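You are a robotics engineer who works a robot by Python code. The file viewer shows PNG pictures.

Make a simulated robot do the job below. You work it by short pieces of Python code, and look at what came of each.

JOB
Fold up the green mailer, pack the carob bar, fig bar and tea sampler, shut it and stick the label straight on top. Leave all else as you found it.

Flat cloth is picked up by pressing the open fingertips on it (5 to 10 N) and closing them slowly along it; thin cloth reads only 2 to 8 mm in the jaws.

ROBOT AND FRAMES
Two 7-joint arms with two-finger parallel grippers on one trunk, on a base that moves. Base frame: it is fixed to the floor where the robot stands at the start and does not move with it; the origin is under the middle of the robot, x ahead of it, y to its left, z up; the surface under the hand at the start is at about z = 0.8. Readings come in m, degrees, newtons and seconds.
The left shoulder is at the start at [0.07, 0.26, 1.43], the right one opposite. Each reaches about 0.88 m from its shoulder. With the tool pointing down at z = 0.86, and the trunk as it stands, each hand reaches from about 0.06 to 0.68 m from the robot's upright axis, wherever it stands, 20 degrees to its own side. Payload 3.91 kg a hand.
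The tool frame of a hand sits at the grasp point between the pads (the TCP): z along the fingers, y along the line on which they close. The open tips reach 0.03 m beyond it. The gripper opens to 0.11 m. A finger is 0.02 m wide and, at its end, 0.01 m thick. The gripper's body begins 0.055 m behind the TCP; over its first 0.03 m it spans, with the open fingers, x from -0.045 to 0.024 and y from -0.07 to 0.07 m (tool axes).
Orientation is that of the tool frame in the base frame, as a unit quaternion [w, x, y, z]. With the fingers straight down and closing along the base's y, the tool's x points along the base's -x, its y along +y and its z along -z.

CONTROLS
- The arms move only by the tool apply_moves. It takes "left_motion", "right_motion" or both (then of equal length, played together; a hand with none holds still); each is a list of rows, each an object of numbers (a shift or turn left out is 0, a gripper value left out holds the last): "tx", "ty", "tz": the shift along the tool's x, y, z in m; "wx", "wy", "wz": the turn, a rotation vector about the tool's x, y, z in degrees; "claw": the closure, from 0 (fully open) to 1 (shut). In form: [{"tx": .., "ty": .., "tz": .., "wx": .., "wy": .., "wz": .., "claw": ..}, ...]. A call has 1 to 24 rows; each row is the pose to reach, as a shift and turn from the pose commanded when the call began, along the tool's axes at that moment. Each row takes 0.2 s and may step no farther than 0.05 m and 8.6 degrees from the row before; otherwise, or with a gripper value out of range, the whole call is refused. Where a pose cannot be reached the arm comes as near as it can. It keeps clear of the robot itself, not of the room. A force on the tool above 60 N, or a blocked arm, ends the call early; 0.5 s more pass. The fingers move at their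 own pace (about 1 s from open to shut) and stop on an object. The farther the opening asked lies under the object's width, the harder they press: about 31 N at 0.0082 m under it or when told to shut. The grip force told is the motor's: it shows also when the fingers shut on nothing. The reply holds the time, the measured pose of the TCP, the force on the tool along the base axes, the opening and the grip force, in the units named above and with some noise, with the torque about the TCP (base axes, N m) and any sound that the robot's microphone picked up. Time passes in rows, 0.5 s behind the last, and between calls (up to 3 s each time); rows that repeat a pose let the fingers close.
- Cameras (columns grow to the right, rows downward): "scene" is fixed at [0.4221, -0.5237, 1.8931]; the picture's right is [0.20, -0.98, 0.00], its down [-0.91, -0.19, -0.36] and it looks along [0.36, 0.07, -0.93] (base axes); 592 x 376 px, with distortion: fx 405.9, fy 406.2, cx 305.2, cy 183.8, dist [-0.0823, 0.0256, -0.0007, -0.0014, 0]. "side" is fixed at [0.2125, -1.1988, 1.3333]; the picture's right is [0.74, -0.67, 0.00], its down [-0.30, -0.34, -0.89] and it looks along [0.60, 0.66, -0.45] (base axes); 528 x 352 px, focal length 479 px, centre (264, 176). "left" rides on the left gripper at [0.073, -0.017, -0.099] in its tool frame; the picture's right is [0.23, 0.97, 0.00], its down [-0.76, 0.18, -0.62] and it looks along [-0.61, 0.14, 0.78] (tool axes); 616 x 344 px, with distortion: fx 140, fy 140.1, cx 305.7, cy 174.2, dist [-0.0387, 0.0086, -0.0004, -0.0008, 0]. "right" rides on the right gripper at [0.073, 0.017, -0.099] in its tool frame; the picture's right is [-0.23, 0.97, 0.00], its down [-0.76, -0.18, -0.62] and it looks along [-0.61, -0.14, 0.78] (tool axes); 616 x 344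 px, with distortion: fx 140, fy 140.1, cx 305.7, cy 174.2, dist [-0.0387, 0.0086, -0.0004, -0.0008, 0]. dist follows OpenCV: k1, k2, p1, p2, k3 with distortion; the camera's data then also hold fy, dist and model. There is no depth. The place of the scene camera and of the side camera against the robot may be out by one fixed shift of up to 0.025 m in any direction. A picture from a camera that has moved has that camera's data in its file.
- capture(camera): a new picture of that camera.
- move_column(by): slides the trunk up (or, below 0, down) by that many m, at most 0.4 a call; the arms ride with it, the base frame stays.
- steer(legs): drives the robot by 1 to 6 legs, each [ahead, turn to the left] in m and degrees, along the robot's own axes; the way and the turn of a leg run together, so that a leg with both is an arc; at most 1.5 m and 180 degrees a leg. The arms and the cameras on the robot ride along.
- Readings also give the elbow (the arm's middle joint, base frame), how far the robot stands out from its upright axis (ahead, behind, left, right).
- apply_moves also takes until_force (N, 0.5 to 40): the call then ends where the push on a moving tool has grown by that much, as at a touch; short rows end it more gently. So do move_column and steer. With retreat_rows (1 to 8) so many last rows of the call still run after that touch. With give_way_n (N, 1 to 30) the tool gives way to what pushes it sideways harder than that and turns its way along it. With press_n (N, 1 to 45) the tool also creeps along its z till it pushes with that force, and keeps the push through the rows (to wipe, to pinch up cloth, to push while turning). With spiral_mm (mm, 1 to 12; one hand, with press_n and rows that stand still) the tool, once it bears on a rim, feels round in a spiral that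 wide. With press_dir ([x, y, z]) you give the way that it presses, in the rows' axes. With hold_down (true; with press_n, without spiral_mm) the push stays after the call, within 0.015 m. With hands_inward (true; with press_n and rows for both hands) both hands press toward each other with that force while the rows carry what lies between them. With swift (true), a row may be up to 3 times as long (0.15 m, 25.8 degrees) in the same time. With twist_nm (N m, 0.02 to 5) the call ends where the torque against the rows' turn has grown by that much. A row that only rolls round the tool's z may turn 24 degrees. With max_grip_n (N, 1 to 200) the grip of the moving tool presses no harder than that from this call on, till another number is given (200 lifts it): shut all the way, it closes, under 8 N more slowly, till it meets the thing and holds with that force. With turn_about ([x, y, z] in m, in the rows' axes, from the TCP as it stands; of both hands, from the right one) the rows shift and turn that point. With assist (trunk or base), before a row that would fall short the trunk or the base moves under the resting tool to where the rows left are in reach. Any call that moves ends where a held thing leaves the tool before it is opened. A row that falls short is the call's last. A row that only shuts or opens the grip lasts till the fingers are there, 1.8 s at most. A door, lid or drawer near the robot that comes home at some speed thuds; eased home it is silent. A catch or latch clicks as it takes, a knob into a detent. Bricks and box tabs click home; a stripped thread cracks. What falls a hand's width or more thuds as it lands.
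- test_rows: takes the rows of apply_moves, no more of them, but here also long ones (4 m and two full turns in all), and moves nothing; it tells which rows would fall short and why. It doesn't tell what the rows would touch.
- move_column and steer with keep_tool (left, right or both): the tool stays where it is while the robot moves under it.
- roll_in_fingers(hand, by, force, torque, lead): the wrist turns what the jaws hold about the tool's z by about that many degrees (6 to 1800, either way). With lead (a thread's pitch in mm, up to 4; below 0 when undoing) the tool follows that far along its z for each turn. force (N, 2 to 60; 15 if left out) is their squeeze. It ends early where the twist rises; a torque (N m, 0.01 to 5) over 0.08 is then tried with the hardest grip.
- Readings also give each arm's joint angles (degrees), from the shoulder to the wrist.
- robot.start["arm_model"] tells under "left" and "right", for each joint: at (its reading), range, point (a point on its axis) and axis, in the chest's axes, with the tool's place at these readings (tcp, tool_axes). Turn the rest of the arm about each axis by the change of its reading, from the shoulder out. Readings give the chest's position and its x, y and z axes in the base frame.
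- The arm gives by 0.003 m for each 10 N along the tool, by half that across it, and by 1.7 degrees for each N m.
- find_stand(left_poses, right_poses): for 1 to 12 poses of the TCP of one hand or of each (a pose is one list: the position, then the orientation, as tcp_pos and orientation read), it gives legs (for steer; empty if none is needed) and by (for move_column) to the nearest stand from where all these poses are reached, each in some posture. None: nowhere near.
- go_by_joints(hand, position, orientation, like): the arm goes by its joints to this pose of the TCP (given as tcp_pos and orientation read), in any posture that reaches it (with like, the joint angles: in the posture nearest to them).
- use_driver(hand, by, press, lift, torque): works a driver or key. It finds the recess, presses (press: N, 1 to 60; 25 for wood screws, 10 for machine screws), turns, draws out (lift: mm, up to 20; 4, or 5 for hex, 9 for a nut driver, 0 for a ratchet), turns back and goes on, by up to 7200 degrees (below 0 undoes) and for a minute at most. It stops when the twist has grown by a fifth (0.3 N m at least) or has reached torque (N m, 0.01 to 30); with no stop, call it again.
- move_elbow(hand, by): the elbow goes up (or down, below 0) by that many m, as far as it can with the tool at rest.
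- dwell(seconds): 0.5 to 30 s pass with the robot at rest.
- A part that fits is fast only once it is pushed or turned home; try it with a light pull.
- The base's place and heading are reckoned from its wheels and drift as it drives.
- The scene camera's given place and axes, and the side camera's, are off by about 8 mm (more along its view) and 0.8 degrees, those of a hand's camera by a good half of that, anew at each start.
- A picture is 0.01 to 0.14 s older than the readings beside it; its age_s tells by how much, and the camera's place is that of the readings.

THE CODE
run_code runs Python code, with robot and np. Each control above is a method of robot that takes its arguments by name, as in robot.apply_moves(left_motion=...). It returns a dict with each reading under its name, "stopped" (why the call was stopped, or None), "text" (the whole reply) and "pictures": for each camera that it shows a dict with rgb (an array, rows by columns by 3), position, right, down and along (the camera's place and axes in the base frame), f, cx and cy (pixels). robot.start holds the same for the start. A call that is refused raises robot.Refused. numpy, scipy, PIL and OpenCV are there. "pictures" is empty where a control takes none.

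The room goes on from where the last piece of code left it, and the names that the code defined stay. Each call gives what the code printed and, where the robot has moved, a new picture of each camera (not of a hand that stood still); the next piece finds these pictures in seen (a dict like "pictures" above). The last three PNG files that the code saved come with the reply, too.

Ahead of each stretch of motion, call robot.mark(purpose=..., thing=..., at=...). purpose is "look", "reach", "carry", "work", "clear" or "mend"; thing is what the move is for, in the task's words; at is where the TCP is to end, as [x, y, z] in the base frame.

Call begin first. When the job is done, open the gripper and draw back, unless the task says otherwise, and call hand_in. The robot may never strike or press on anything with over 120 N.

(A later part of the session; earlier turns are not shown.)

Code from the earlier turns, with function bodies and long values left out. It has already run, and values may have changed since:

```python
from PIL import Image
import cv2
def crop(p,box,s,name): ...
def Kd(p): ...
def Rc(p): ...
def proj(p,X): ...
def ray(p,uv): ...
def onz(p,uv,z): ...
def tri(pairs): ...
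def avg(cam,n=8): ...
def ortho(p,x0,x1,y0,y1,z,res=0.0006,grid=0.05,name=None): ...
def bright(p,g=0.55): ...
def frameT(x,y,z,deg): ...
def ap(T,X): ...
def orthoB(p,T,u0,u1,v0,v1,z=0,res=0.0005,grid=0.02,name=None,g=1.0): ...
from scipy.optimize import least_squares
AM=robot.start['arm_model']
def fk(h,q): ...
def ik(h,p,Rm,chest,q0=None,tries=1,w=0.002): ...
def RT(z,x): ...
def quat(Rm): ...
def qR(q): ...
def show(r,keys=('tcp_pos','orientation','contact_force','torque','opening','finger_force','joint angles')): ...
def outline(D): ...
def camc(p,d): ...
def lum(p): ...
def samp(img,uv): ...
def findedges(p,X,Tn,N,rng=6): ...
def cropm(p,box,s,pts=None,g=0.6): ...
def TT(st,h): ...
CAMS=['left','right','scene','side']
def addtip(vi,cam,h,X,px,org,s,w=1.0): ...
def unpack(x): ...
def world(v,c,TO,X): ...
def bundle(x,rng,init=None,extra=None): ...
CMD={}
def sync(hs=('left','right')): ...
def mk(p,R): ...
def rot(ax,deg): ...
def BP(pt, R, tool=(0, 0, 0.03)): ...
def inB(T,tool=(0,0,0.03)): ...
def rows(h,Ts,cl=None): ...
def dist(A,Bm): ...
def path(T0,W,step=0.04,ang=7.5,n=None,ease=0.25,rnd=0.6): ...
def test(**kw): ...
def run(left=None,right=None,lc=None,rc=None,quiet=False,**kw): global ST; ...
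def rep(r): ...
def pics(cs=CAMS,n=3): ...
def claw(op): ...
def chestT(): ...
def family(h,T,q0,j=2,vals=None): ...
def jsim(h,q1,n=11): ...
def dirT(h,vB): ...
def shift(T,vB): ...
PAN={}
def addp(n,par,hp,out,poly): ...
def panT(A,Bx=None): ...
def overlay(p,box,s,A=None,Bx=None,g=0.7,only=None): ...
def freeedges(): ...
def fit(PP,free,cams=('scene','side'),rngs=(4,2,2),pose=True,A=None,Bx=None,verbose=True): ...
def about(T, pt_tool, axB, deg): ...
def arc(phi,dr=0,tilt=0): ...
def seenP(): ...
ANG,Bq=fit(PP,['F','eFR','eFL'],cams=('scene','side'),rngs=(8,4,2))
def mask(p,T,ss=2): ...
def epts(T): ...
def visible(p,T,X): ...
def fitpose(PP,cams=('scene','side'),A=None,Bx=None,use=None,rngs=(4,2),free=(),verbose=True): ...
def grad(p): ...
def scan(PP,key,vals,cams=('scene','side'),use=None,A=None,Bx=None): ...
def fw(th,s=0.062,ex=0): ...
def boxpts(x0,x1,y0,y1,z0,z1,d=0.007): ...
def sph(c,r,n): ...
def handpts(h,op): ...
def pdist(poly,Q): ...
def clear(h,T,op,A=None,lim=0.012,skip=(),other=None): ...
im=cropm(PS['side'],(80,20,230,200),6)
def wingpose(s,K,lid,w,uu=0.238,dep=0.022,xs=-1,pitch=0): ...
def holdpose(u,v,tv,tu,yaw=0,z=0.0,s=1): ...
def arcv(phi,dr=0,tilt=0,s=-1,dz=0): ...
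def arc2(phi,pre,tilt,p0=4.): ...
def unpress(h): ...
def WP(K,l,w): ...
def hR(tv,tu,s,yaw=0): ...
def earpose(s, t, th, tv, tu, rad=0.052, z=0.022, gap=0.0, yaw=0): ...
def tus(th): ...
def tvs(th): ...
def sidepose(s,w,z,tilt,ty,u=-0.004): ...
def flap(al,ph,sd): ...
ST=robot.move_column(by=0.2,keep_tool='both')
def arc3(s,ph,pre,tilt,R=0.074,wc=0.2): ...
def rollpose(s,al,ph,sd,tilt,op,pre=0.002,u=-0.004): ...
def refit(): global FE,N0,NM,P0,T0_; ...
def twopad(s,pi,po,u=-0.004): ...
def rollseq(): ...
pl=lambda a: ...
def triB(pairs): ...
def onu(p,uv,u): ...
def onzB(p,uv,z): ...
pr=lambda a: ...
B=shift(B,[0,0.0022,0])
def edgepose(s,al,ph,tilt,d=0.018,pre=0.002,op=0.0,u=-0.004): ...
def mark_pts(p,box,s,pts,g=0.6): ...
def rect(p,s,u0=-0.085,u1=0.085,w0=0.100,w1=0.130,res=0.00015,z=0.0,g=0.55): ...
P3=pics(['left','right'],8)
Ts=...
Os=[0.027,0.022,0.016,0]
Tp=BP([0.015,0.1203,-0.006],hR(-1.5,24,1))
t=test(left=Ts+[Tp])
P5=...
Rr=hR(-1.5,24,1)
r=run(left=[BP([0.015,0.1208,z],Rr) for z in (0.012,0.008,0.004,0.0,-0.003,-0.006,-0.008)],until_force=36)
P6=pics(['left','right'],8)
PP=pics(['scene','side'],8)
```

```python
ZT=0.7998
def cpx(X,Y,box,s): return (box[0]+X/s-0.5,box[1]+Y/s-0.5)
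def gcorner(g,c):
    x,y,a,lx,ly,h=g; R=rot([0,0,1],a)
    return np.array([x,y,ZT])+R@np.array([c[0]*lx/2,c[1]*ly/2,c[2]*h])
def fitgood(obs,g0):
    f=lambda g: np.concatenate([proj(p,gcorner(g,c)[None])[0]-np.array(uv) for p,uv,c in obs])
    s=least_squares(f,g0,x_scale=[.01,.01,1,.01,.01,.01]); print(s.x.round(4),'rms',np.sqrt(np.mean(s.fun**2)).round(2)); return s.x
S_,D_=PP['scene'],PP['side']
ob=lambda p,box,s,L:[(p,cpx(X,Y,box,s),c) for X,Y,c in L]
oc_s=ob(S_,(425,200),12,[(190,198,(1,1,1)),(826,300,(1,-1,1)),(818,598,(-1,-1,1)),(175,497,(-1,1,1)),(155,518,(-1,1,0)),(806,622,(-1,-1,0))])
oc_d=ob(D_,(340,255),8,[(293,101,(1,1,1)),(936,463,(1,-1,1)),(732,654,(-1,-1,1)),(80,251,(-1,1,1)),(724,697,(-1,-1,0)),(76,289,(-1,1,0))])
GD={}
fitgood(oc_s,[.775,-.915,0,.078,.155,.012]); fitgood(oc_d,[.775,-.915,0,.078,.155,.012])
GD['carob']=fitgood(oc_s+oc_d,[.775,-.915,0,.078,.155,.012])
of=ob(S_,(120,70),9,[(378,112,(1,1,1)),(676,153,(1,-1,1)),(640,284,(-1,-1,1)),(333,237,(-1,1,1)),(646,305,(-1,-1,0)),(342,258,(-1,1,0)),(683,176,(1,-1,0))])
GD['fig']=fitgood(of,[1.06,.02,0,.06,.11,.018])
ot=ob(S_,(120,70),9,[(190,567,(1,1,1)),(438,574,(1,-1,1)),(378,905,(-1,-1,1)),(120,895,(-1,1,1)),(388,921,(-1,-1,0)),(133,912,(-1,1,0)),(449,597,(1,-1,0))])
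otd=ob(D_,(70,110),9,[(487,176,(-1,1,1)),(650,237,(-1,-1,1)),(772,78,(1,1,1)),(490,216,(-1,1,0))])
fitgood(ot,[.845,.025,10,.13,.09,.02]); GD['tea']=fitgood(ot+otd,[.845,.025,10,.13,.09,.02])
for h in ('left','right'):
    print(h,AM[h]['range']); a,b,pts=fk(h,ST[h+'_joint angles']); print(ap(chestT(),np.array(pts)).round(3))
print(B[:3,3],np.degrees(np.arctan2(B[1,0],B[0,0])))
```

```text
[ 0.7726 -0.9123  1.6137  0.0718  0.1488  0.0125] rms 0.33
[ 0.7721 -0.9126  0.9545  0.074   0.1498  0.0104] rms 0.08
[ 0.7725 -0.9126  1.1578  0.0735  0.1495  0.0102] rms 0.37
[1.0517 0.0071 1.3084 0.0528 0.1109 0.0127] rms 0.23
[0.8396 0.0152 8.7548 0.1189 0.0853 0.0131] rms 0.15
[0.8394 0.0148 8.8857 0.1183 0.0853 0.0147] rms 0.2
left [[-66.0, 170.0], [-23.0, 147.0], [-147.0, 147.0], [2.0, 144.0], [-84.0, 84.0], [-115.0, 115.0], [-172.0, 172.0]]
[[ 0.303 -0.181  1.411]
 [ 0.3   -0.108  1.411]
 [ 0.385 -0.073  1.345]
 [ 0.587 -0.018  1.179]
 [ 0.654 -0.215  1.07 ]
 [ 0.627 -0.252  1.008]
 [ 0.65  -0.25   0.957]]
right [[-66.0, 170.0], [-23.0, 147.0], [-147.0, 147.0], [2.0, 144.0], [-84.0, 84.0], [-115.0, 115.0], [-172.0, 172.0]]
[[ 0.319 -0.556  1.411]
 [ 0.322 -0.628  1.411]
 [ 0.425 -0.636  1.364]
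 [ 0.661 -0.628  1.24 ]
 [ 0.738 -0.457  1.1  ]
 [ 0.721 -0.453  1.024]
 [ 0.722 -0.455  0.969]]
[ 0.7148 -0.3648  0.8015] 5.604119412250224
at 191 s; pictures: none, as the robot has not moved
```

```python
def chestat(x,y,hd,z):
    c=chestT(); bx,by,bh=ST['robot x, y, heading']
    T=frameT(x,y,0,hd)@np.linalg.inv(frameT(bx,by,0,bh))@c; T[2,3]=z; return T
Rdn=lambda yaw: rot([0,0,1],yaw)@RT([0,0,-1],[-1,0,0])
def goodpose(n,yaw,dz=0.003,tilt=None):
    g=GD[n]; R=Rdn(g[2]+yaw)
    if tilt is not None: R=tilt@R
    return mk(np.array([g[0],g[1],ZT+dz])-R@[0,0,.03],R)
Tf=goodpose('fig',-90); Tf_up=goodpose('fig',-90,0.05)
Tb=BP([-0.005,-0.052,0.013],hR(0,0,1)); Tb_up=BP([-0.005,-0.052,0.11],hR(0,0,1))
Tt=goodpose('tea',0)
q0=ST['left_joint angles']
print(ST['robot x, y, heading'])
for x,y,hd in ((0.248,-0.372,-20),(0.248,-0.372,-30),(0.248,-0.372,-40),(0.30,-0.372,-10),(0.30,-0.372,-20),(0.30,-0.38,-30),(0.33,-0.37,-10)):
    for z in (1.18,1.26,1.34):
        ch=chestat(x,y,hd,z); out=[]
        for T in (Tf,Tf_up,Tb,Tb_up,Tt):
            q,e,m=ik('left',T[:3,3],T[:3,:3],ch,q0,tries=3)
            out.append((round(e),round(m)))
        print(x,y,hd,z,out)
```

```text
[0.2484, -0.3721, 2.4]
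0.248 -0.372 -20 1.18 [(18, 1), (18, 1), (57, 1), (78, 1), (0, 7)]
0.248 -0.372 -20 1.26 [(16, 8), (6, 8), (0, 8), (67, 1), (0, 18)]
0.248 -0.372 -20 1.34 [(39, 8), (32, 1), (12, 1), (26, 1), (0, 31)]
0.248 -0.372 -30 1.18 [(2, 1), (3, 1), (63, 1), (96, 1), (0, 11)]
0.248 -0.372 -30 1.26 [(7, 1), (3, 1), (42, 1), (83, 1), (0, 26)]
0.248 -0.372 -30 1.34 [(23, 1), (12, 1), (25, 1), (61, 1), (0, 38)]
0.248 -0.372 -40 1.18 [(0, 21), (0, 17), (89, 1), (98, 1), (0, 31)]
0.248 -0.372 -40 1.26 [(0, 25), (0, 17), (26, 1), (8, 1), (0, 35)]
0.248 -0.372 -40 1.34 [(9, 1), (0, 25), (33, 1), (0, 11), (0, 33)]
0.3 -0.372 -10 1.18 [(0, 13), (8, 1), (68, 1), (82, 1), (0, 8)]
0.3 -0.372 -10 1.26 [(19, 1), (13, 1), (46, 1), (64, 1), (0, 17)]
0.3 -0.372 -10 1.34 [(29, 8), (15, 8), (0, 9), (25, 1), (0, 27)]
0.3 -0.372 -20 1.18 [(0, 17), (0, 11), (62, 1), (0, 1), (0, 7)]
0.3 -0.372 -20 1.26 [(0, 25), (0, 15), (23, 1), (0, 1), (0, 20)]
0.3 -0.372 -20 1.34 [(12, 1), (2, 1), (0, 7), (31, 1), (0, 33)]
0.3 -0.38 -30 1.18 [(0, 15), (0, 13), (56, 1), (112, 1), (0, 15)]
0.3 -0.38 -30 1.26 [(0, 19), (0, 20), (72, 1), (60, 1), (0, 31)]
0.3 -0.38 -30 1.34 [(0, 28), (0, 23), (0, 4), (35, 1), (0, 35)]
0.33 -0.37 -10 1.18 [(0, 11), (0, 13), (59, 1), (0, 1), (0, 20)]
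0.33 -0.37 -10 1.26 [(0, 12), (0, 2), (0, 2), (67, 1), (0, 18)]
0.33 -0.37 -10 1.34 [(18, 1), (7, 1), (0, 7), (28, 1), (0, 28)]
at 191 s; pictures: none, as the robot has not moved
```

```python
def pl(T): return [float(x) for x in np.r_[T[:3,3],quat(T[:3,:3])]]
Tb2=BP([-0.005,0.0,0.013],hR(0,0,1,-90)); Tb2_up=BP([-0.005,0.0,0.11],hR(0,0,1,-90))
Tc=BP([-0.005,0.043,0.013],hR(0,0,1)); Tc_up=BP([-0.005,0.043,0.11],hR(0,0,1))
for nm,L in (('fig',[Tf,Tf_up]),('fig+std',[Tf,Tf_up,Tb,Tb_up,Tt,Tc,Tc_up]),('fig+nonturn',[Tf,Tf_up,Tb2,Tb2_up,Tt]),('std',[Tb,Tb_up,Tt,Tc,Tc_up])):
    r=robot.find_stand(left_poses=[pl(T) for T in L]); print(nm,r['text'] if isinstance(r,dict) else r)
np.random.seed(0)
for x,y,hd,z in ((0.30,-0.385,-40,1.41),(0.31,-0.39,-45,1.41),(0.30,-0.385,-35,1.36),(0.248,-0.372,2.4,1.41)):
    ch=chestat(x,y,hd,z); out=[]
    for T in (Tf,Tf_up,Tb,Tb_up,Tb2,Tb2_up,Tt,Tc,Tc_up):
        q,e,m=ik('left',T[:3,3],T[:3,:3],ch,q0,tries=8)
        out.append((round(e),round(m)))
    print(x,y,hd,z,out)
```

```text
fig legs: [[0.0, 18.4], [0.2372, 0.0], [0.0, -18.4]]
by: -0.2
fig+std legs: [[0.225, 0.0], [0.0, -15.0]]
by: -0.1
fig+nonturn legs: [[0.225, 0.0]]
by: -0.2
std legs: [[0.15, 0.0]]
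by: 0.0
0.3 -0.385 -40 1.41 [(7, 8), (0, 25), (0, 18), (0, 1), (0, 33), (0, 18), (0, 29), (0, 3), (0, 8)]
0.31 -0.39 -45 1.41 [(1, 8), (0, 35), (0, 14), (0, 13), (0, 31), (0, 13), (0, 24), (0, 19), (0, 10)]
0.3 -0.385 -35 1.36 [(0, 29), (0, 27), (0, 17), (0, 14), (0, 23), (0, 11), (0, 39), (0, 10), (0, 8)]
0.248 -0.372 2.4 1.41 [(126, 8), (107, 8), (0, 8), (0, 6), (0, 16), (0, 15), (0, 31), (0, 16), (0, 7)]
at 191 s; pictures: scene, side
```

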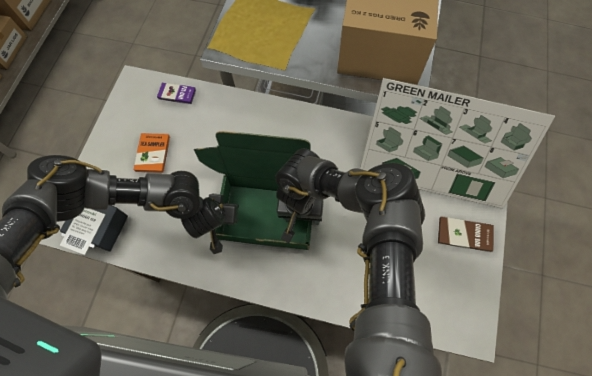

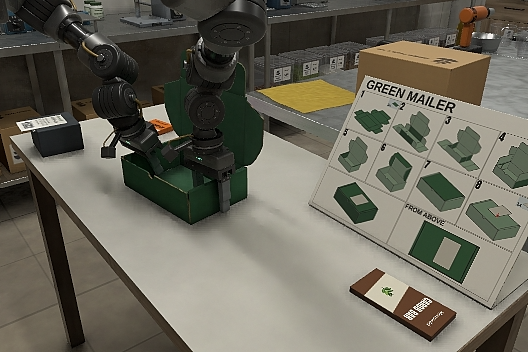

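```python
ANG.update(K=88,lid=-2)
def tipW(p,R): return mk(np.array(p,float)-R@[0,0,.03],R)
CL0=CMD['left'].copy(); CR0=CMD['right'].copy()
Tm=TT(ST,'right'); CMD['right']=shift(Tm,[0,0,-0.0003*24])
Tcar=goodpose('carob',90,0.0025); Tcar_h=goodpose('carob',90,0.045)
WR=[BP([-0.003,-0.101,0.10],hR(1,0,-1,0)),BP([-0.025,-0.22,0.125],hR(0,0,-1,22)),BP([-0.025,-0.42,0.11],hR(0,0,-1,66)),Tcar_h]
PR=path(CMD['right'],WR,step=0.045,ang=8)
PR=[CMD['right']]*0+PR
n=len(PR); print(n)
Rr=hR(-1.5,24,1)
L0=[BP([0.015,0.1208,-0.006],Rr),BP([0.015,0.120,0.008],Rr)]
TLh=tipW([0.80,-0.04,0.93],Rdn(-45))
PL=L0+path(L0[-1],[BP([-0.012,0.12,0.10],hR(0,16,1)),BP([-0.02,0.22,0.135],hR(3,6,1,-15)),TLh],step=0.045,n=max(n-2,12))
oL=[0.022,0.034]+[0.034]*3+list(np.linspace(0.034,0.075,len(PL)-5))
oR=list(np.interp(np.arange(n),[0,3,n-3,n],[0.069,0.069,0.096,0.096]))
for i in range(max(n,len(PL))):
    a=PL[min(i,len(PL)-1)]; b=PR[min(i,n-1)]; ol=oL[min(i,len(PL)-1)]; orr=oR[min(i,n-1)]
    print((inB(a)*1000).round(0),clear('left',a,ol,skip=('eFL','eKL'),other=('right',b,orr)),(inB(b)*1000).round(0),clear('right',b,orr,skip=('eFR','eKR')))
t=test(left=PL+[PL[-1]]*(n-len(PL)),right=PR+[PR[-1]]*(len(PL)-n))
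```

```text
16
[ 15. 121.  -6.] [('f+', 'table', -8), ('f+', 'floor', 10), ('f+', 'sL', 6), ('f+', 'iL', 8), ('f-', 'table', -9), ('f-', 'floor', 0), ('f-', 'sL', 12), ('f-', 'iL', 10), ('body', 'sL', 2), ('body', 'iL', 1)] [  1. -98.   8.] [('f+', 'table', 8), ('f+', 'floor', 6), ('f-', 'table', 11), ('f-', 'sR', 7), ('f-', 'iR', 9)]
[ 15. 120.   8.] [('f+', 'table', 6), ('f+', 'sL', 11), ('f-', 'table', 5), ('f-', 'floor', 3), ('body', 'sL', 2), ('body', 'iL', 2)] [ -1. -99.  42.] [('f-', 'sR', 10), ('f-', 'iR', 12)]
[ 12. 120.  18.] [('f+', 'sL', 12), ('body', 'sL', 12), ('body', 'iL', 11)] [  -3. -103.   84.] []
[  4. 120.  46.] [] [  -8. -131.  106.] []
[ -5. 121.  78.] [] [ -16. -173.  115.] []
[-12. 134. 102.] [] [ -23. -215.  122.] []
[-15. 162. 115.] [] [ -25. -252.  123.] []
[-18. 194. 126.] [] [ -25. -288.  120.] []
[-12. 220. 133.] [] [ -25. -324.  117.] []
[  5. 237. 134.] [] [ -25. -360.  114.] []
[ 27. 252. 133.] [] [ -25. -396.  112.] []
[ 48. 267. 132.] [] [ -22. -433.  103.] []
[ 70. 282. 131.] [] [ -14. -472.   84.] []
[ 91. 297. 130.] [] [  -5. -510.   64.] []
[110. 310. 129.] [] [   2. -540.   49.] []
[117. 315. 129.] [] [   4. -551.   43.] []
every row is in reach
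at 191 s; pictures: scene, side
```

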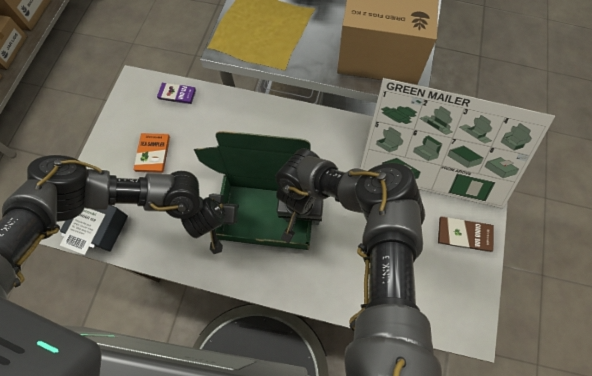

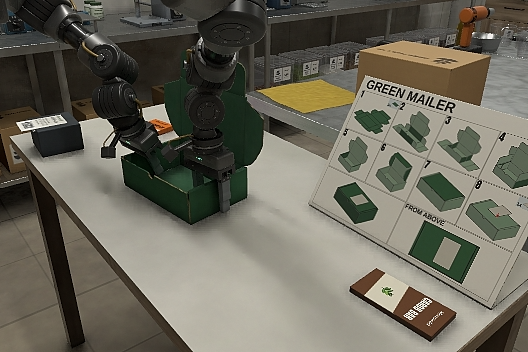

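```python
robot.mark(purpose='clear',thing='left side wall of the green mailer',at=[float(x) for x in TLh[:3,3]])
r=run(left=[BP([0.015,0.1205,0.001],Rr),BP([0.015,0.120,0.004],Rr),BP([0.015,0.119,0.009],Rr)],lc=[claw(0.016),claw(0.028),claw(0.038)])
P7=pics(['right'],8)
Image.fromarray(np.vstack([np.pad(i,((0,4),(0,0),(0,0))) for i in [rect(P6['right'],1),rect(P7['right'],1)]])).save('a.png')
```

```text
t 192.7 stopped: None ["left joints allow a turn about the tool's z of: [360.0, -180.0]"]
  left tipB [ 15.2 118.3   9. ] F_B [ 0.8  0.3 -0.4] Tq [-0.01, -0.02, 0.0] op 0.0377 g 0.1 err [ 0.2 -0.7  0. ] 0.1 q [  52   16 -101   85  -50  -57  148]
  right tipB [  1.2 -97.9   3.1] F_B [-1.8 -3.3 25. ] Tq [0.8, 0.15, 0.03] op 0.0695 g 0.0 err [ 0.3 -0.   7.1] 0.4 q [  65    6 -117   68  -56  -14  151]
at 193 s; pictures: scene, left, side, a.png
```

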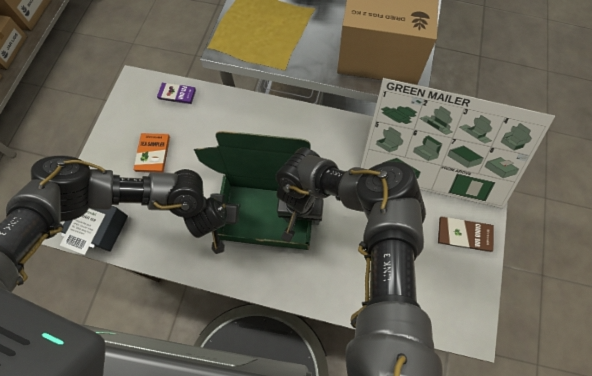

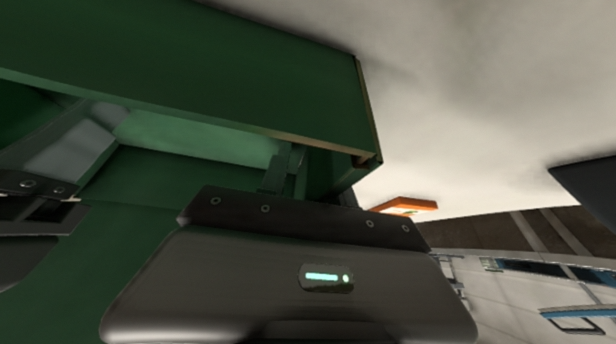

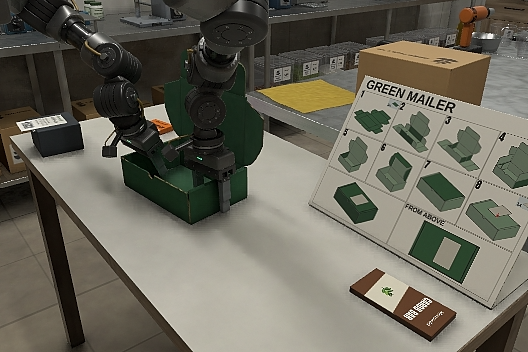

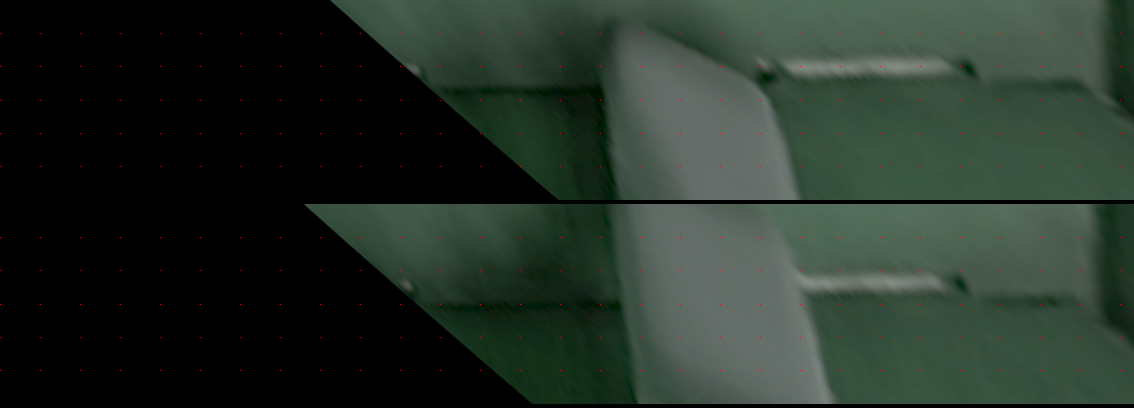

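```python
PL=path(CMD['left'],[BP([-0.012,0.12,0.10],hR(0,16,1)),BP([-0.02,0.22,0.135],hR(3,6,1,-15)),TLh],step=0.045,n=n)
oL=[0.038]*5+list(np.linspace(0.038,0.075,n-5))
robot.mark(purpose='reach',thing='carob bar',at=[float(x) for x in Tcar[:3,3]])
r=run(left=PL,right=PR,lc=[claw(o) for o in oL],rc=[claw(o) for o in oR],max_grip_n=15)
sync(['right'])
PP=pics(CAMS,4)
def goodover(p,n,box,s,g=0.8):
    G=GD[n]; pts=[]
    C=[(1,1),(1,-1),(-1,-1),(-1,1)]
    for z in (0,1):
        for i in range(4):
            pts+=list(np.linspace(gcorner(G,C[i]+(z,)),gcorner(G,C[(i+1)%4]+(z,)),12,endpoint=False))
    im=np.ascontiguousarray(cropm(p,box,s,g=g))
    for a in proj(p,np.array(pts)): cv2.circle(im,(int((a[0]-box[0]+.5)*s),int((a[1]-box[1]+.5)*s)),1,(255,40,40),-1)
    return im
Image.fromarray(goodover(PP['right'],'carob',(180,40,440,240),4)).save('a.png')
A2,Bq=fitpose(PP,('scene','side'),ANG,free=('K','lid','wL','wR','tuck','F'))
```

```text
t 197.1 stopped: None ["left joints allow a turn about the tool's z of: [270.0, -100.0]", "right joints allow a turn about the tool's z of: [360.0, -200.0]"]
  left tipB [115.6 313.9 127. ] F_B [-1.   0.1  0.2] Tq [0.01, 0.01, 0.0] op 0.0755 g 0.1 err [-0.9 -1.1 -1.5] 0.2 q [  75   32 -103   72  -67   -6   83]
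  right tipB [   3.1 -553.    50.9] F_B [-0.3 -0.3 -0.4] Tq [-0.01, -0.01, 0.02] op 0.0965 g 0.0 err [-0.7 -1.5  7.6] 1.5 q [  72   47 -126   55  -42   13   20]
('scene', 'side') shift [ 0.07 -4.22 -0.34] {'K': (88.1, 11), 'lid': (-2.1, 0), 'wL': (-0.7, 12), 'wR': (13.8, 21), 'tuck': (-0.5, 23), 'F': (87.0, 20)} med 0.79 mean -0.19 [127, 81]
at 197 s; pictures: scene, right, left, side, a.png
```

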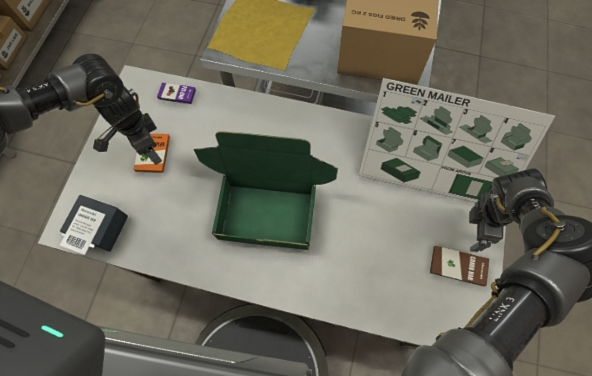

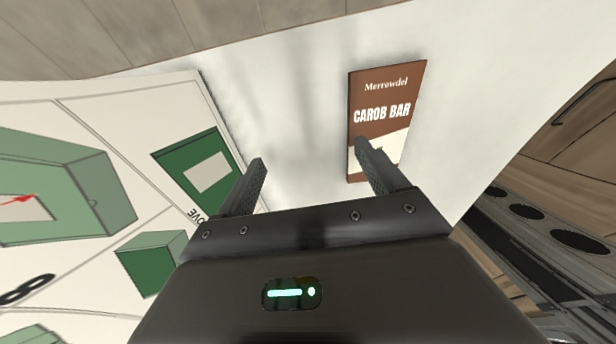

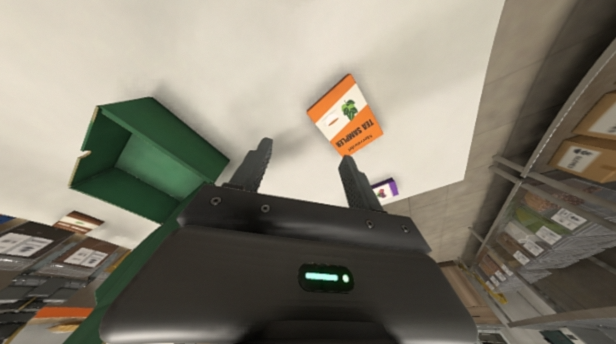

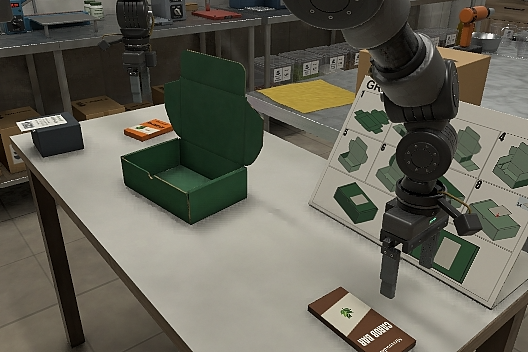

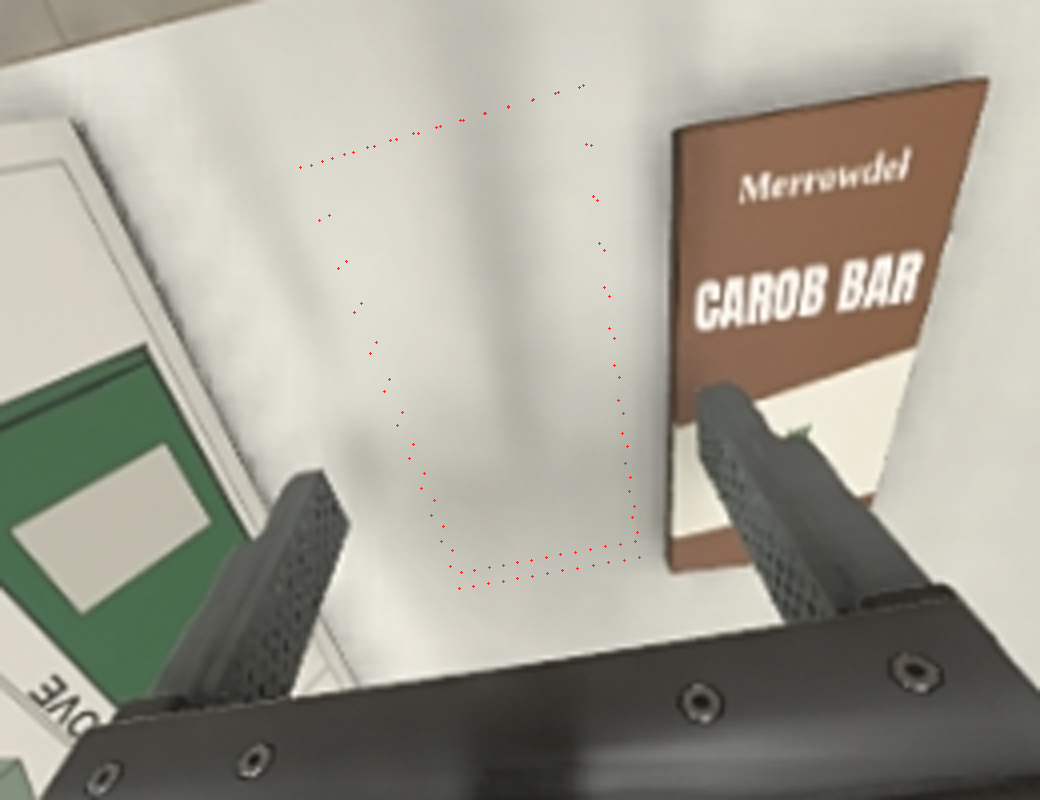

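```python
print(ST['text'])
PQ=pics(CAMS,4)
for c in CAMS:
    d=np.abs(PQ[c]['rgb'].astype(float)-PP[c]['rgb']).mean(2); print(c,d.mean().round(2),(d>25).sum())
Image.fromarray(np.asarray(cropm(PQ['right'],(330,45,450,195),7,g=0.9))).save('a.png')
Image.fromarray(np.asarray(cropm(PQ['scene'],(420,230,505,295),12,g=0.9))).save('b.png')
Image.fromarray(np.asarray(cropm(PQ['side'],(295,272,425,352),8,g=0.9))).save('c.png')
```

```text
clock: 197.1
left_tcp_pos: [0.7992, -0.0412, 0.9585]
left_orientation: [-0.001, 0.381, 0.924, 0.0]
left_contact_force: [-1.0, 0.0, 0.2]
left_torque: [0.01, 0.01, 0.0]
left_opening: 0.0755
left_finger_force: 0.1
left_joint angles: [75.2, 31.9, -102.7, 72.0, -66.8, -5.6, 83.1]
left_elbow: [0.6237, 0.0785, 1.3203]
right_tcp_pos: [0.772, -0.9141, 0.8824]
right_orientation: [0.011, 0.714, -0.7, 0.007]
right_contact_force: [-0.3, -0.3, -0.4]
right_torque: [-0.01, -0.01, 0.02]
right_opening: 0.0965
right_finger_force: 0.0
right_joint angles: [71.6, 46.9, -125.5, 54.8, -42.1, 13.3, 19.8]
right_elbow: [0.5956, -0.8777, 1.3091]
left joints allow a turn about the tool's z of: [270.0, -100.0]
right joints allow a turn about the tool's z of: [360.0, -200.0]
trunk travel left (down, up): [-0.921, 0.019]
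robot x, y, heading: [0.2484, -0.3721, 2.4]
stands out: [0.628, 0.284, 0.512, 0.661]
chest position: [0.2482, -0.372, 1.4135]
chest axes: [[0.9991, 0.0426, 0.0], [-0.0426, 0.9991, 0.0001], [0.0, -0.0001, 1.0]]
left 0.49 0
right 2.02 0
scene 0.42 0
side 0.42 0
at 197 s; pictures: a.png, b.png, c.png
```

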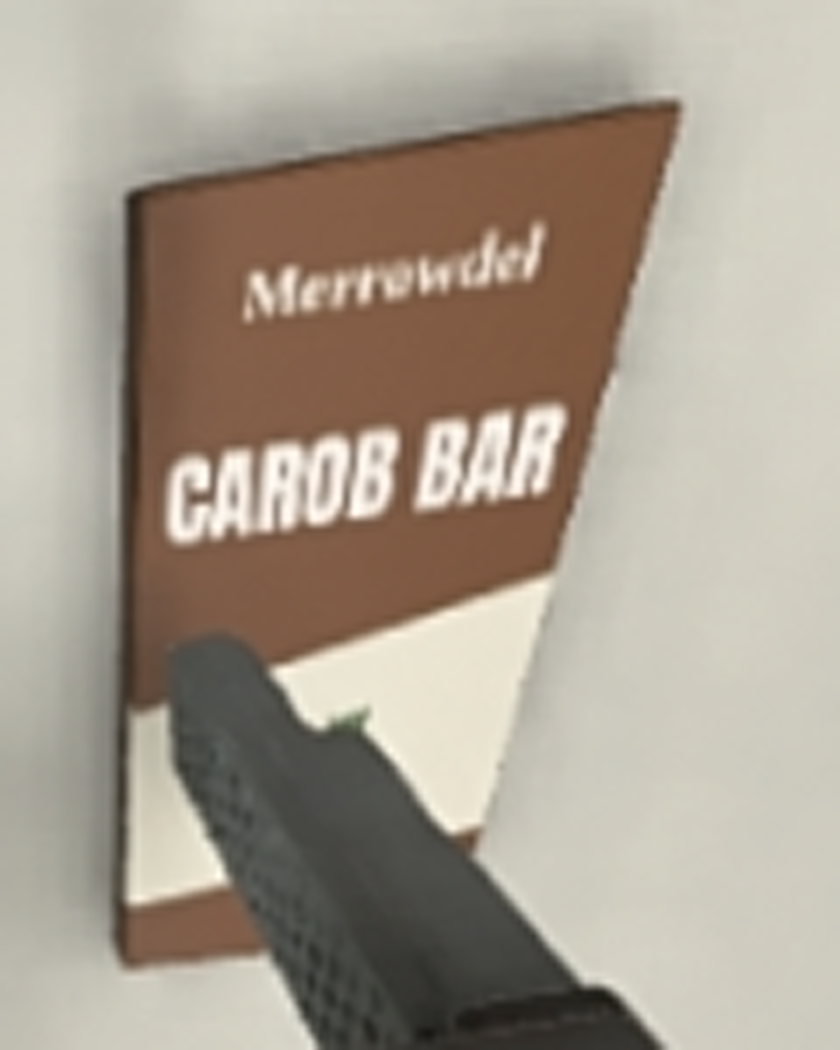

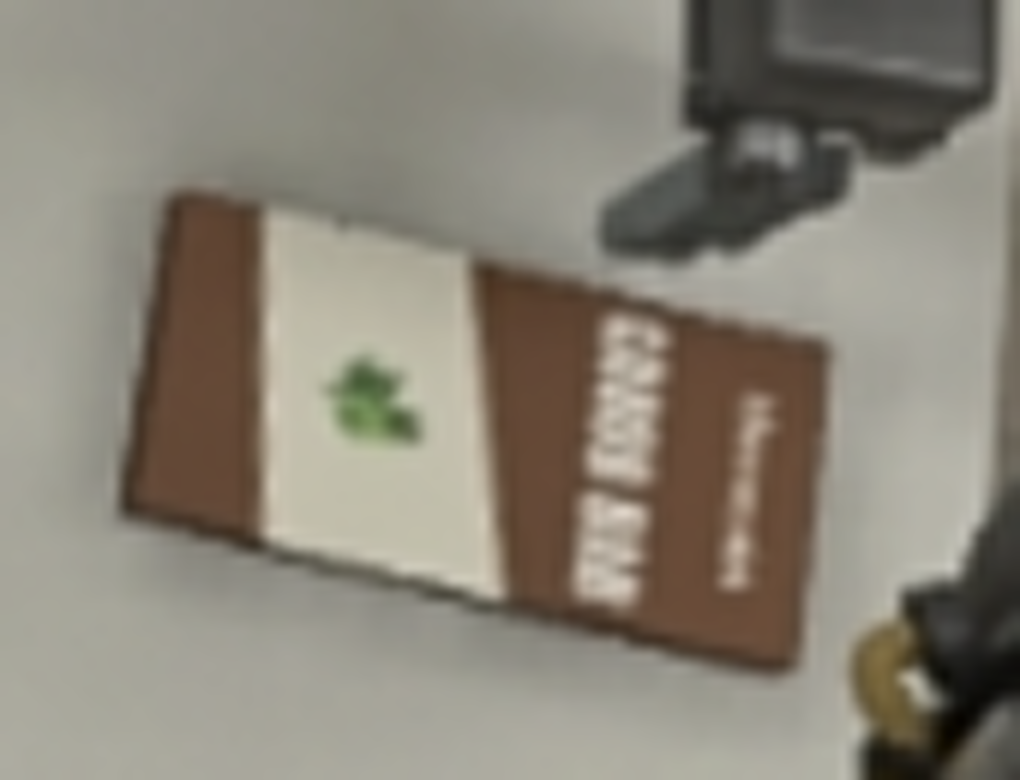

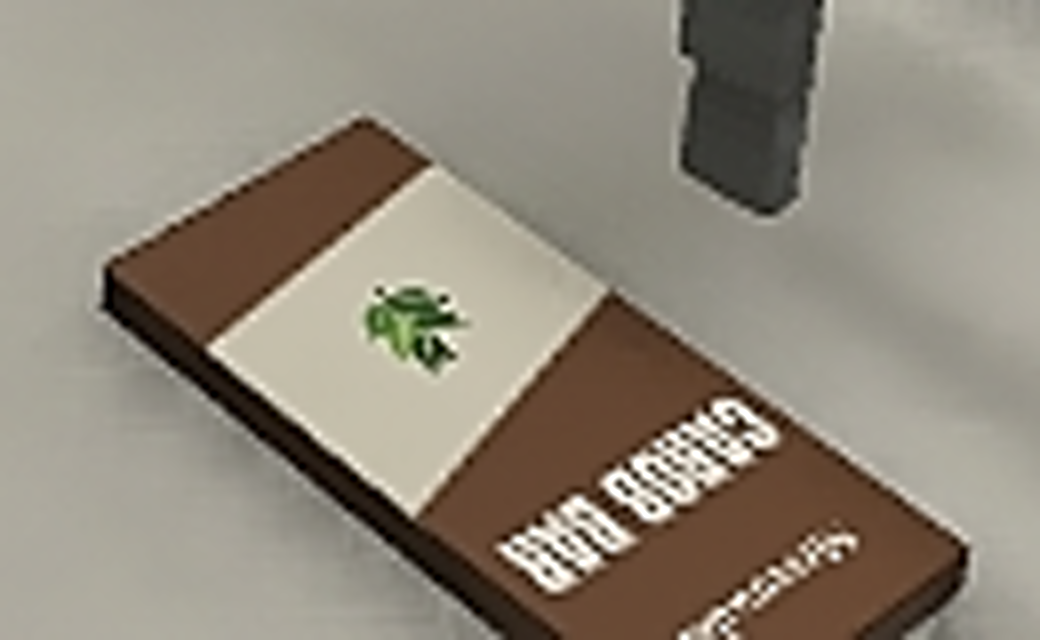

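```python
def fitpos(obs,g0,zfree=False):
    g0=np.array(g0,float)
    def f(x):
        g=np.r_[x[:3],g0[3:]]; dz=np.array([0,0,x[3]]) if zfree else 0
        return np.concatenate([proj(p,(gcorner(g,c)+dz)[None])[0]-np.array(uv) for p,uv,c in obs])
    s=least_squares(f,np.r_[g0[:3],[0]*zfree],x_scale=[.01,.01,1]+[.01]*zfree); print(s.x.round(4),'rms',np.sqrt(np.mean(s.fun**2)).round(2)); return np.r_[s.x[:3],g0[3:]]
o1=ob(PQ['right'],(330,45),7,[(143,197,(1,-1,1)),(682,101,(-1,-1,1)),(126,968,(1,1,1)),(126,190,(1,-1,0)),(112,935,(1,1,0))])
o2=ob(PQ['scene'],(420,230),12,[(180,190,(1,1,1)),(834,343,(1,-1,1)),(800,657,(-1,-1,1)),(135,497,(-1,1,1)),(119,513,(-1,1,0)),(788,677,(-1,-1,0))])
o3=ob(PQ['side'],(295,272),8,[(365,114,(1,1,1)),(970,550,(1,-1,1)),(104,265,(-1,1,1)),(101,308,(-1,1,0)),(966,588,(1,-1,0))])
g0=np.r_[0.685,-0.905,-5,0.074,0.1498,0.0104]
fitpos(o2,g0); fitpos(o3,g0); gf=fitpos(o2+o3,g0); gh=fitpos(o1,g0); fitpos(o1,g0,True)
A2,Bq=fitpose(PQ,('scene','side'),ANG,free=('K','lid','wL','wR','tuck','F'))
print(Bq[:3,3],np.degrees(np.arctan2(Bq[1,0],Bq[0,0])))
```

```text
[ 0.6825 -0.902  -2.9796] rms 0.4
[ 0.6809 -0.9011 -3.1817] rms 0.23
[ 0.6815 -0.9013 -3.005 ] rms 0.44
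[ 0.6817 -0.8978 -3.0219] rms 0.84
[ 0.6805 -0.8974 -3.0626 -0.0033] rms 0.47
('scene', 'side') shift [ 0.13 -4.17 -0.34] {'K': (88.1, 11), 'lid': (-2.3, 0), 'wL': (-0.6, 11), 'wR': (13.9, 23), 'tuck': (-0.1, 23), 'F': (86.9, 20)} med 0.78 mean -0.19 [128, 82]
[ 0.7153 -0.369   0.8015] 5.263968873444071
at 197 s; pictures: none, as the robot has not moved
```

```python
B=Bq; ANG.update(K=88,lid=-2.2,wL=-0.5,wR=14,F=87.5)
GD['carob']=np.r_[0.6808,-0.8977,-3.0,0.074,0.1498,0.0104]
Tcar=goodpose('carob',90,0.0012)
P=path(CMD['right'],[goodpose('carob',90,0.036),Tcar],step=0.035)
for T in P: print(ap(T,(0,0,.03)).round(3),clear('right',T,0.096))
t=test(right=P)
robot.mark(purpose='reach',thing='carob bar',at=[float(x) for x in Tcar[:3,3]])
r=run(right=P+[P[-1]],rc=[claw(0.096)]*len(P)+[claw(0.06)],max_grip_n=15)
print(ap(TT(r,'right'),(0,0,.03)))
```

```text
[ 0.752 -0.911  0.849] []
[ 0.724 -0.906  0.844] []
[ 0.696 -0.901  0.837] []
[ 0.682 -0.898  0.82 ] []
[ 0.681 -0.898  0.801] [('f+', 'table', 1), ('f-', 'table', 1)]
every row is in reach
t 200.1 stopped: None ["right joints allow a turn about the tool's z of: [170.0, -210.0]"]
  left tipB [113.4 318.9 127. ] F_B [-0.2 -0.7  0.7] Tq [0.05, 0.0, -0.02] op 0.0755 g 0.0 err [-1.  -0.9 -1.5] 0.3 q [  75   32 -103   72  -67   -6   83]
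  right tipB [ -83.1 -520.4    0.1] F_B [-0.3 -0.1  1.5] Tq [0.07, 0.0, 0.01] op 0.0747 g 14.8 err [-0.1  2.9  0.6] 0.4 q [  63   55 -121   71  -35    1   26]
[ 0.6803 -0.8948  0.8016]
at 200 s; pictures: scene, right, side
```

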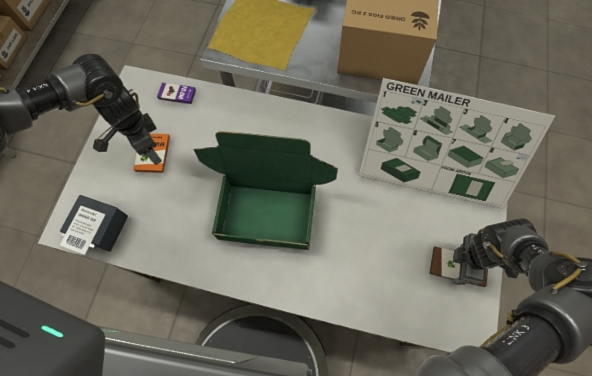

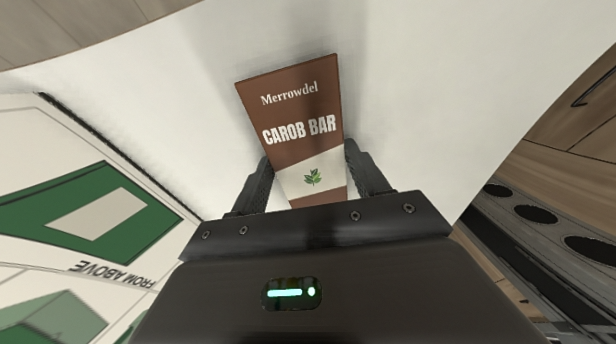

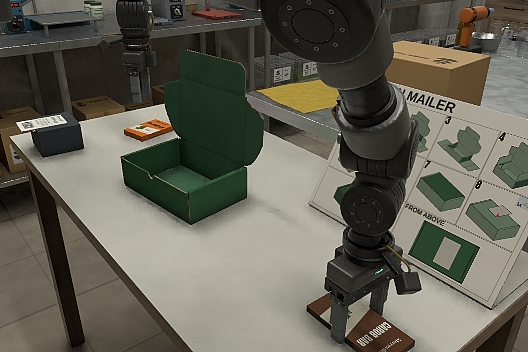

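```python
Rc=hR(0,0,-1,90)
Tpl=BP([-0.006,0.0,0.0022],Rc)
W=[goodpose('carob',90,0.035),BP([-0.045,-0.36,0.10],hR(0,0,-1,86)),BP([-0.022,-0.2,0.112],Rc),BP([-0.012,-0.03,0.108],Rc),BP([-0.008,0.0,0.075],Rc),BP([-0.006,0.0,0.02],Rc),Tpl]
P=path(CMD['right'],W,step=0.045,ease=0.35)
for T in P:
    bar=[inB(T,(a,b,0.032)) for a in (-.077,.077) for b in (-.0375,.0375)]
    print((inB(T)*1000).round(0),clear('right',T,0.075,other=('left',CMD['left'],0.075)))
t=test(right=P)
if 'every row is in reach' in t['text']:
    robot.mark(purpose='carry',thing='carob bar',at=[float(x) for x in Tpl[:3,3]])
    r=run(right=P)
```

```text
[ -83. -523.    7.] [('f+', 'table', 9), ('f-', 'table', 9)]
[ -81. -517.   25.] []
[ -76. -494.   45.] []
[ -67. -454.   62.] []
[ -57. -414.   78.] []
[ -48. -374.   94.] []
[ -41. -331.  102.] []
[ -35. -287.  105.] []
[ -28. -244.  109.] []
[ -23. -200.  111.] []
[ -19. -156.  111.] []
[ -17. -111.  110.] []
[-14. -67. 109.] []
[-11. -27.  99.] []
[-8. -4. 67.] []
[-7.  0. 32.] []
[-6.  0. 10.] [('f+', 'table', 12), ('f+', 'floor', 10), ('f-', 'table', 12), ('f-', 'floor', 10)]
[-6.  0.  2.] [('f+', 'table', 4), ('f+', 'floor', 2), ('f-', 'table', 4), ('f-', 'floor', 2)]
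every row is in reach
t 204.2 stopped: None ["right joints allow a turn about the tool's z of: [200.0, -260.0]"]
  left tipB [113.6 319.2 126.9] F_B [-0.2 -0.4  1. ] Tq [0.0, 0.0, -0.03] op 0.0755 g 0.1 err [-0.8 -0.6 -1.6] 0.3 q [  76   32 -103   73  -67   -6   83]
  right tipB [-5.8  3.   3.6] F_B [-0.2 -1.  -1. ] Tq [-0.01, -0.01, 0.01] op 0.0746 g 14.4 err [0.2 2.9 1.4] 0.2 q [  64   -5 -117   61  -56  -11   66]
at 204 s; pictures: scene, right, side
```

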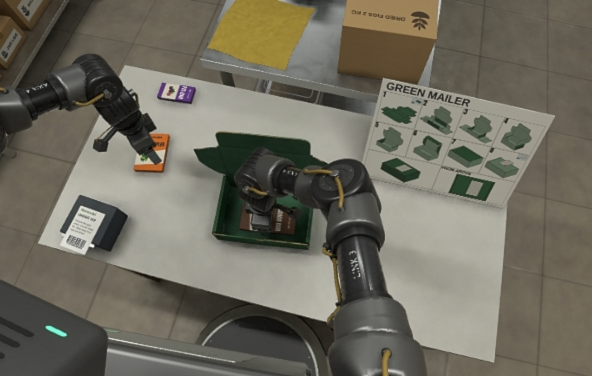

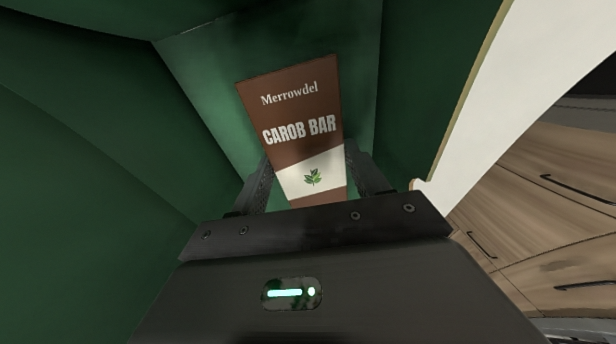

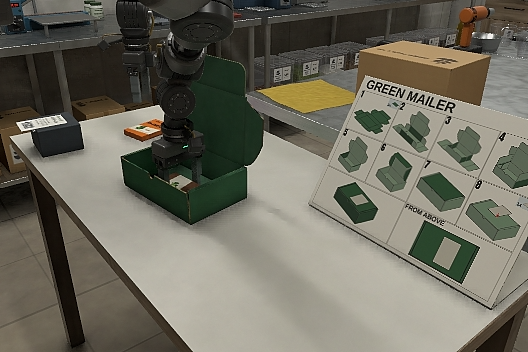

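```python
T1=BP([-0.006,0.0,0.0005],Rc)
Tpark=BP([-0.07,-0.25,0.17],hR(0,0,-1,80))
PR=path(T1,[BP([-0.008,0.0,0.06],Rc),BP([-0.018,-0.03,0.115],Rc),Tpark],step=0.045)
TLh=tipW([0.885,0.0,0.91],Rdn(-82))
PL=path(CMD['left'],[TLh],n=len(PR))
for a,b in zip(PL,PR): print((inB(b)*1000).round(0),clear('right',b,0.088,other=('left',a,0.075)),clear('left',a,0.075))
robot.mark(purpose='clear',thing='carob bar',at=[float(x) for x in Tpark[:3,3]])
r=run(right=[T1,T1],rc=[claw(0.06),claw(0.088)])
t=test(left=PL,right=PR)
if 'every row is in reach' in t['text'] and r['right_opening']>0.084:
    r=run(left=PL,right=PR)
```

```text
[-7.  0. 17.] [] []
[-9. -3. 56.] [] []
[-14. -18.  92.] [] []
[-21. -45. 117.] [] []
[-30. -82. 128.] [] []
[ -39. -120.  138.] [] []
[ -48. -158.  147.] [] []
[ -57. -197.  157.] [] []
[ -66. -234.  166.] [] []
[ -70. -250.  170.] [] []
t 204.9 stopped: None ["right joints allow a turn about the tool's z of: [200.0, -260.0]"]
  left tipB [113.4 319.1 126.8] F_B [0.5 0.1 0.3] Tq [-0.02, 0.02, 0.01] op 0.0755 g 0.1 err [-1.  -0.7 -1.7] 0.3 q [  76   32 -103   73  -67   -6   83]
  right tipB [-6.1  2.   2.6] F_B [-0.6 -0.1 -0.3] Tq [0.01, 0.0, 0.03] op 0.0887 g 0.1 err [-0.   1.9  2.1] 0.2 q [  64   -5 -117   61  -56  -11   66]
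every row is in reach
t 207.6 stopped: None ["left joints allow a turn about the tool's z of: [220.0, -150.0]", "right joints allow a turn about the tool's z of: [90.0, -260.0]"]
  left tipB [202.9 351.5 107.1] F_B [-0.4  1.2 -1. ] Tq [-0.01, -0.03, -0.02] op 0.0755 g 0.0 err [ 0.1 -0.4 -1.4] 0.1 q [  76   14 -123   28  -58   24   30]
  right tipB [ -71.7 -248.6  170.9] F_B [-0.9  0.4 -0.1] Tq [-0.04, -0.02, -0.01] op 0.0887 g 0.1 err [-1.5  1.2  0.9] 0.5 q [  82   41 -111  118  -68  -17   82]
at 208 s; pictures: scene, right, left, side
```

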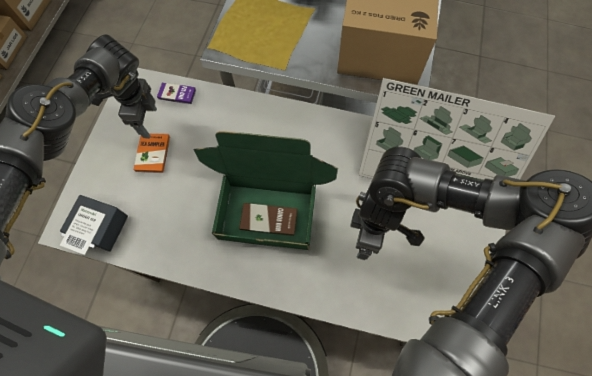

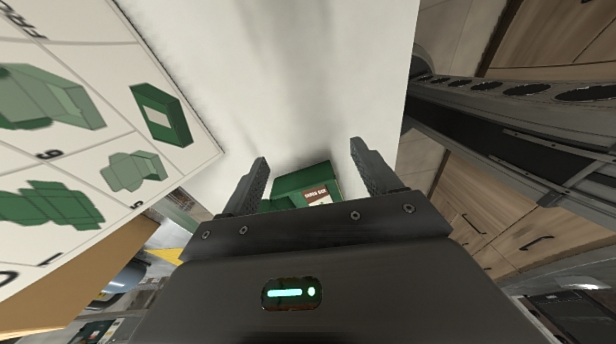

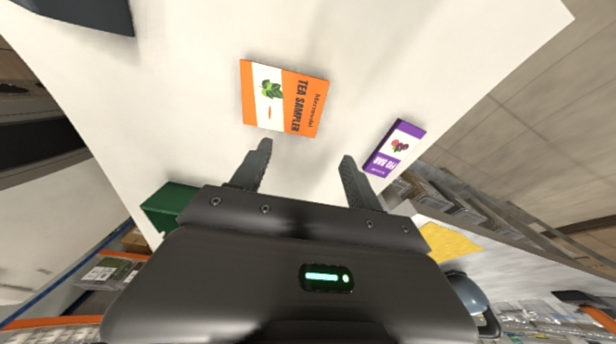

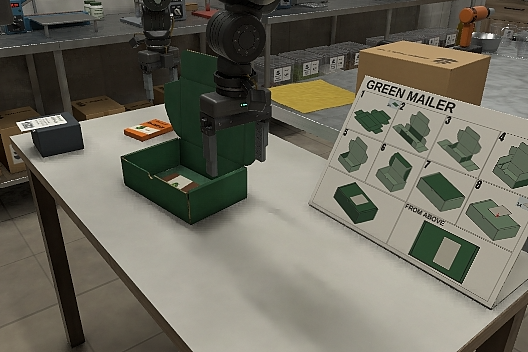

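```python
PP=pics(CAMS,3)
im=np.ascontiguousarray(cropm(PP['right'],(380,20,616,220),5,g=0.5))
bx,by,bh=ST['robot x, y, heading']
for dx,col in ((0,(255,0,0)),(-0.1,(0,255,0)),(0.1,(0,255,255))):
    for a in proj(PP['right'],np.array([[bx+dx,by,z] for z in np.arange(0.3,1.2,0.03)])):
        cv2.circle(im,(int((a[0]-380+.5)*5),int((a[1]-20+.5)*5)),2,col,-1)
Image.fromarray(im).save('a.png')
q0=ST['left_joint angles']
for ahead,turn,z in ((0.07,-40,1.413),(0.08,-45,1.413),(0.09,-40,1.413),(0.11,-35,1.413),(0.07,-40,1.35),(0.12,-30,1.35),(0.14,-30,1.413)):
    a=np.radians(bh+turn/2); x,y=bx+ahead*np.cos(a),by+ahead*np.sin(a)
    ch=chestat(x,y,bh+turn,z); q,e,m=ik('left',Tf[:3,3],Tf[:3,:3],ch,q0,tries=2)
    print(ahead,turn,z,round(x,3),round(y,3),q.round(0),round(e,1))
```

```text
Traceback (most recent call last):
  File "code110", line 1, in <module>
    PP=pics(CAMS,3)
  File "code11", line 66, in pics
    def pics(cs=CAMS,n=3): return {c:camc(avg(c,n),CAM[c]) for c in cs}
                                     ~~~~^^^^^^^^^^^^^^^^^
  File "code9", line 29, in camc
    q=dict(p); R=Rc(p)
                 ~~^^^
TypeError: 'numpy.ndarray' object is not callable
at 208 s; pictures: none, as the robot has not moved
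```

```python
import types
fs={k:v for k,v in globals().items() if isinstance(v,types.FunctionType)}
def names(co):
    s=set(co.co_names)
    for c in co.co_consts:
        if isinstance(c,types.CodeType): s|=names(c)
    return s
used=set()
for k,v in fs.items(): used|={n for n in names(v.__code__) if n in globals()}
print(sorted(n for n in used if n not in fs)); print(sorted(fs))
```

```text
['AM', 'ANG', 'B', 'BIAS', 'Bi', 'CAM', 'CAMS', 'CMD', 'CP', 'CPOLY', 'CT', 'D0v', 'DK', 'FE', 'FP', 'G', 'GD', 'Image', 'LOG', 'N0', 'NM', 'OFF', 'P0', 'PAN', 'PT', 'R0_', 'Rc', 'Rot', 'Rw', 'ST', 'Slerp', 'T', 'T0_', 'TF0', 'TH', 'TIPOBS', 'VIEWS', 'ZT', 'bias', 'cv2', 'np', 'pi', 'robot', 'seen', 'x']
['BP', 'Kd', 'RT', 'Rdn', 'TT', 'WP', 'about', 'addp', 'addtip', 'ap', 'arc', 'arc2', 'arc3', 'arcv', 'avg', 'boxpts', 'bright', 'bundle', 'camc', 'chestT', 'chestat', 'claw', 'clear', 'cpx', 'crop', 'cropm', 'dirT', 'dist', 'earpose', 'edgepose', 'epts', 'f', 'family', 'findedges', 'fit', 'fitgood', 'fitpos', 'fitpose', 'fk', 'flap', 'frameT', 'freeedges', 'fw', 'gcorner', 'goodover', 'goodpose', 'grad', 'hR', 'handpts', 'holdpose', 'ik', 'inB', 'jsim', 'least_squares', 'lum', 'map_coordinates', 'mark_pts', 'mask', 'mk', 'ob', 'onu', 'onz', 'onzB', 'ortho', 'orthoB', 'outline', 'overlay', 'panT', 'path', 'pdist', 'pics', 'pl', 'pr', 'proj', 'qR', 'quat', 'ray', 'rect', 'refit', 'rep', 'rollpose', 'rollseq', 'rot', 'rows', 'run', 'samp', 'scan', 'seenP', 'shift', 'show', 'sidepose', 'sph', 'sync', 'test', 'tipW', 'tri', 'triB', 'tus', 'tvs', 'twopad', 'unpack', 'unpress', 'visible', 'wingpose', 'world']
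at 208 s; pictures: none, as the robot has not moved
```

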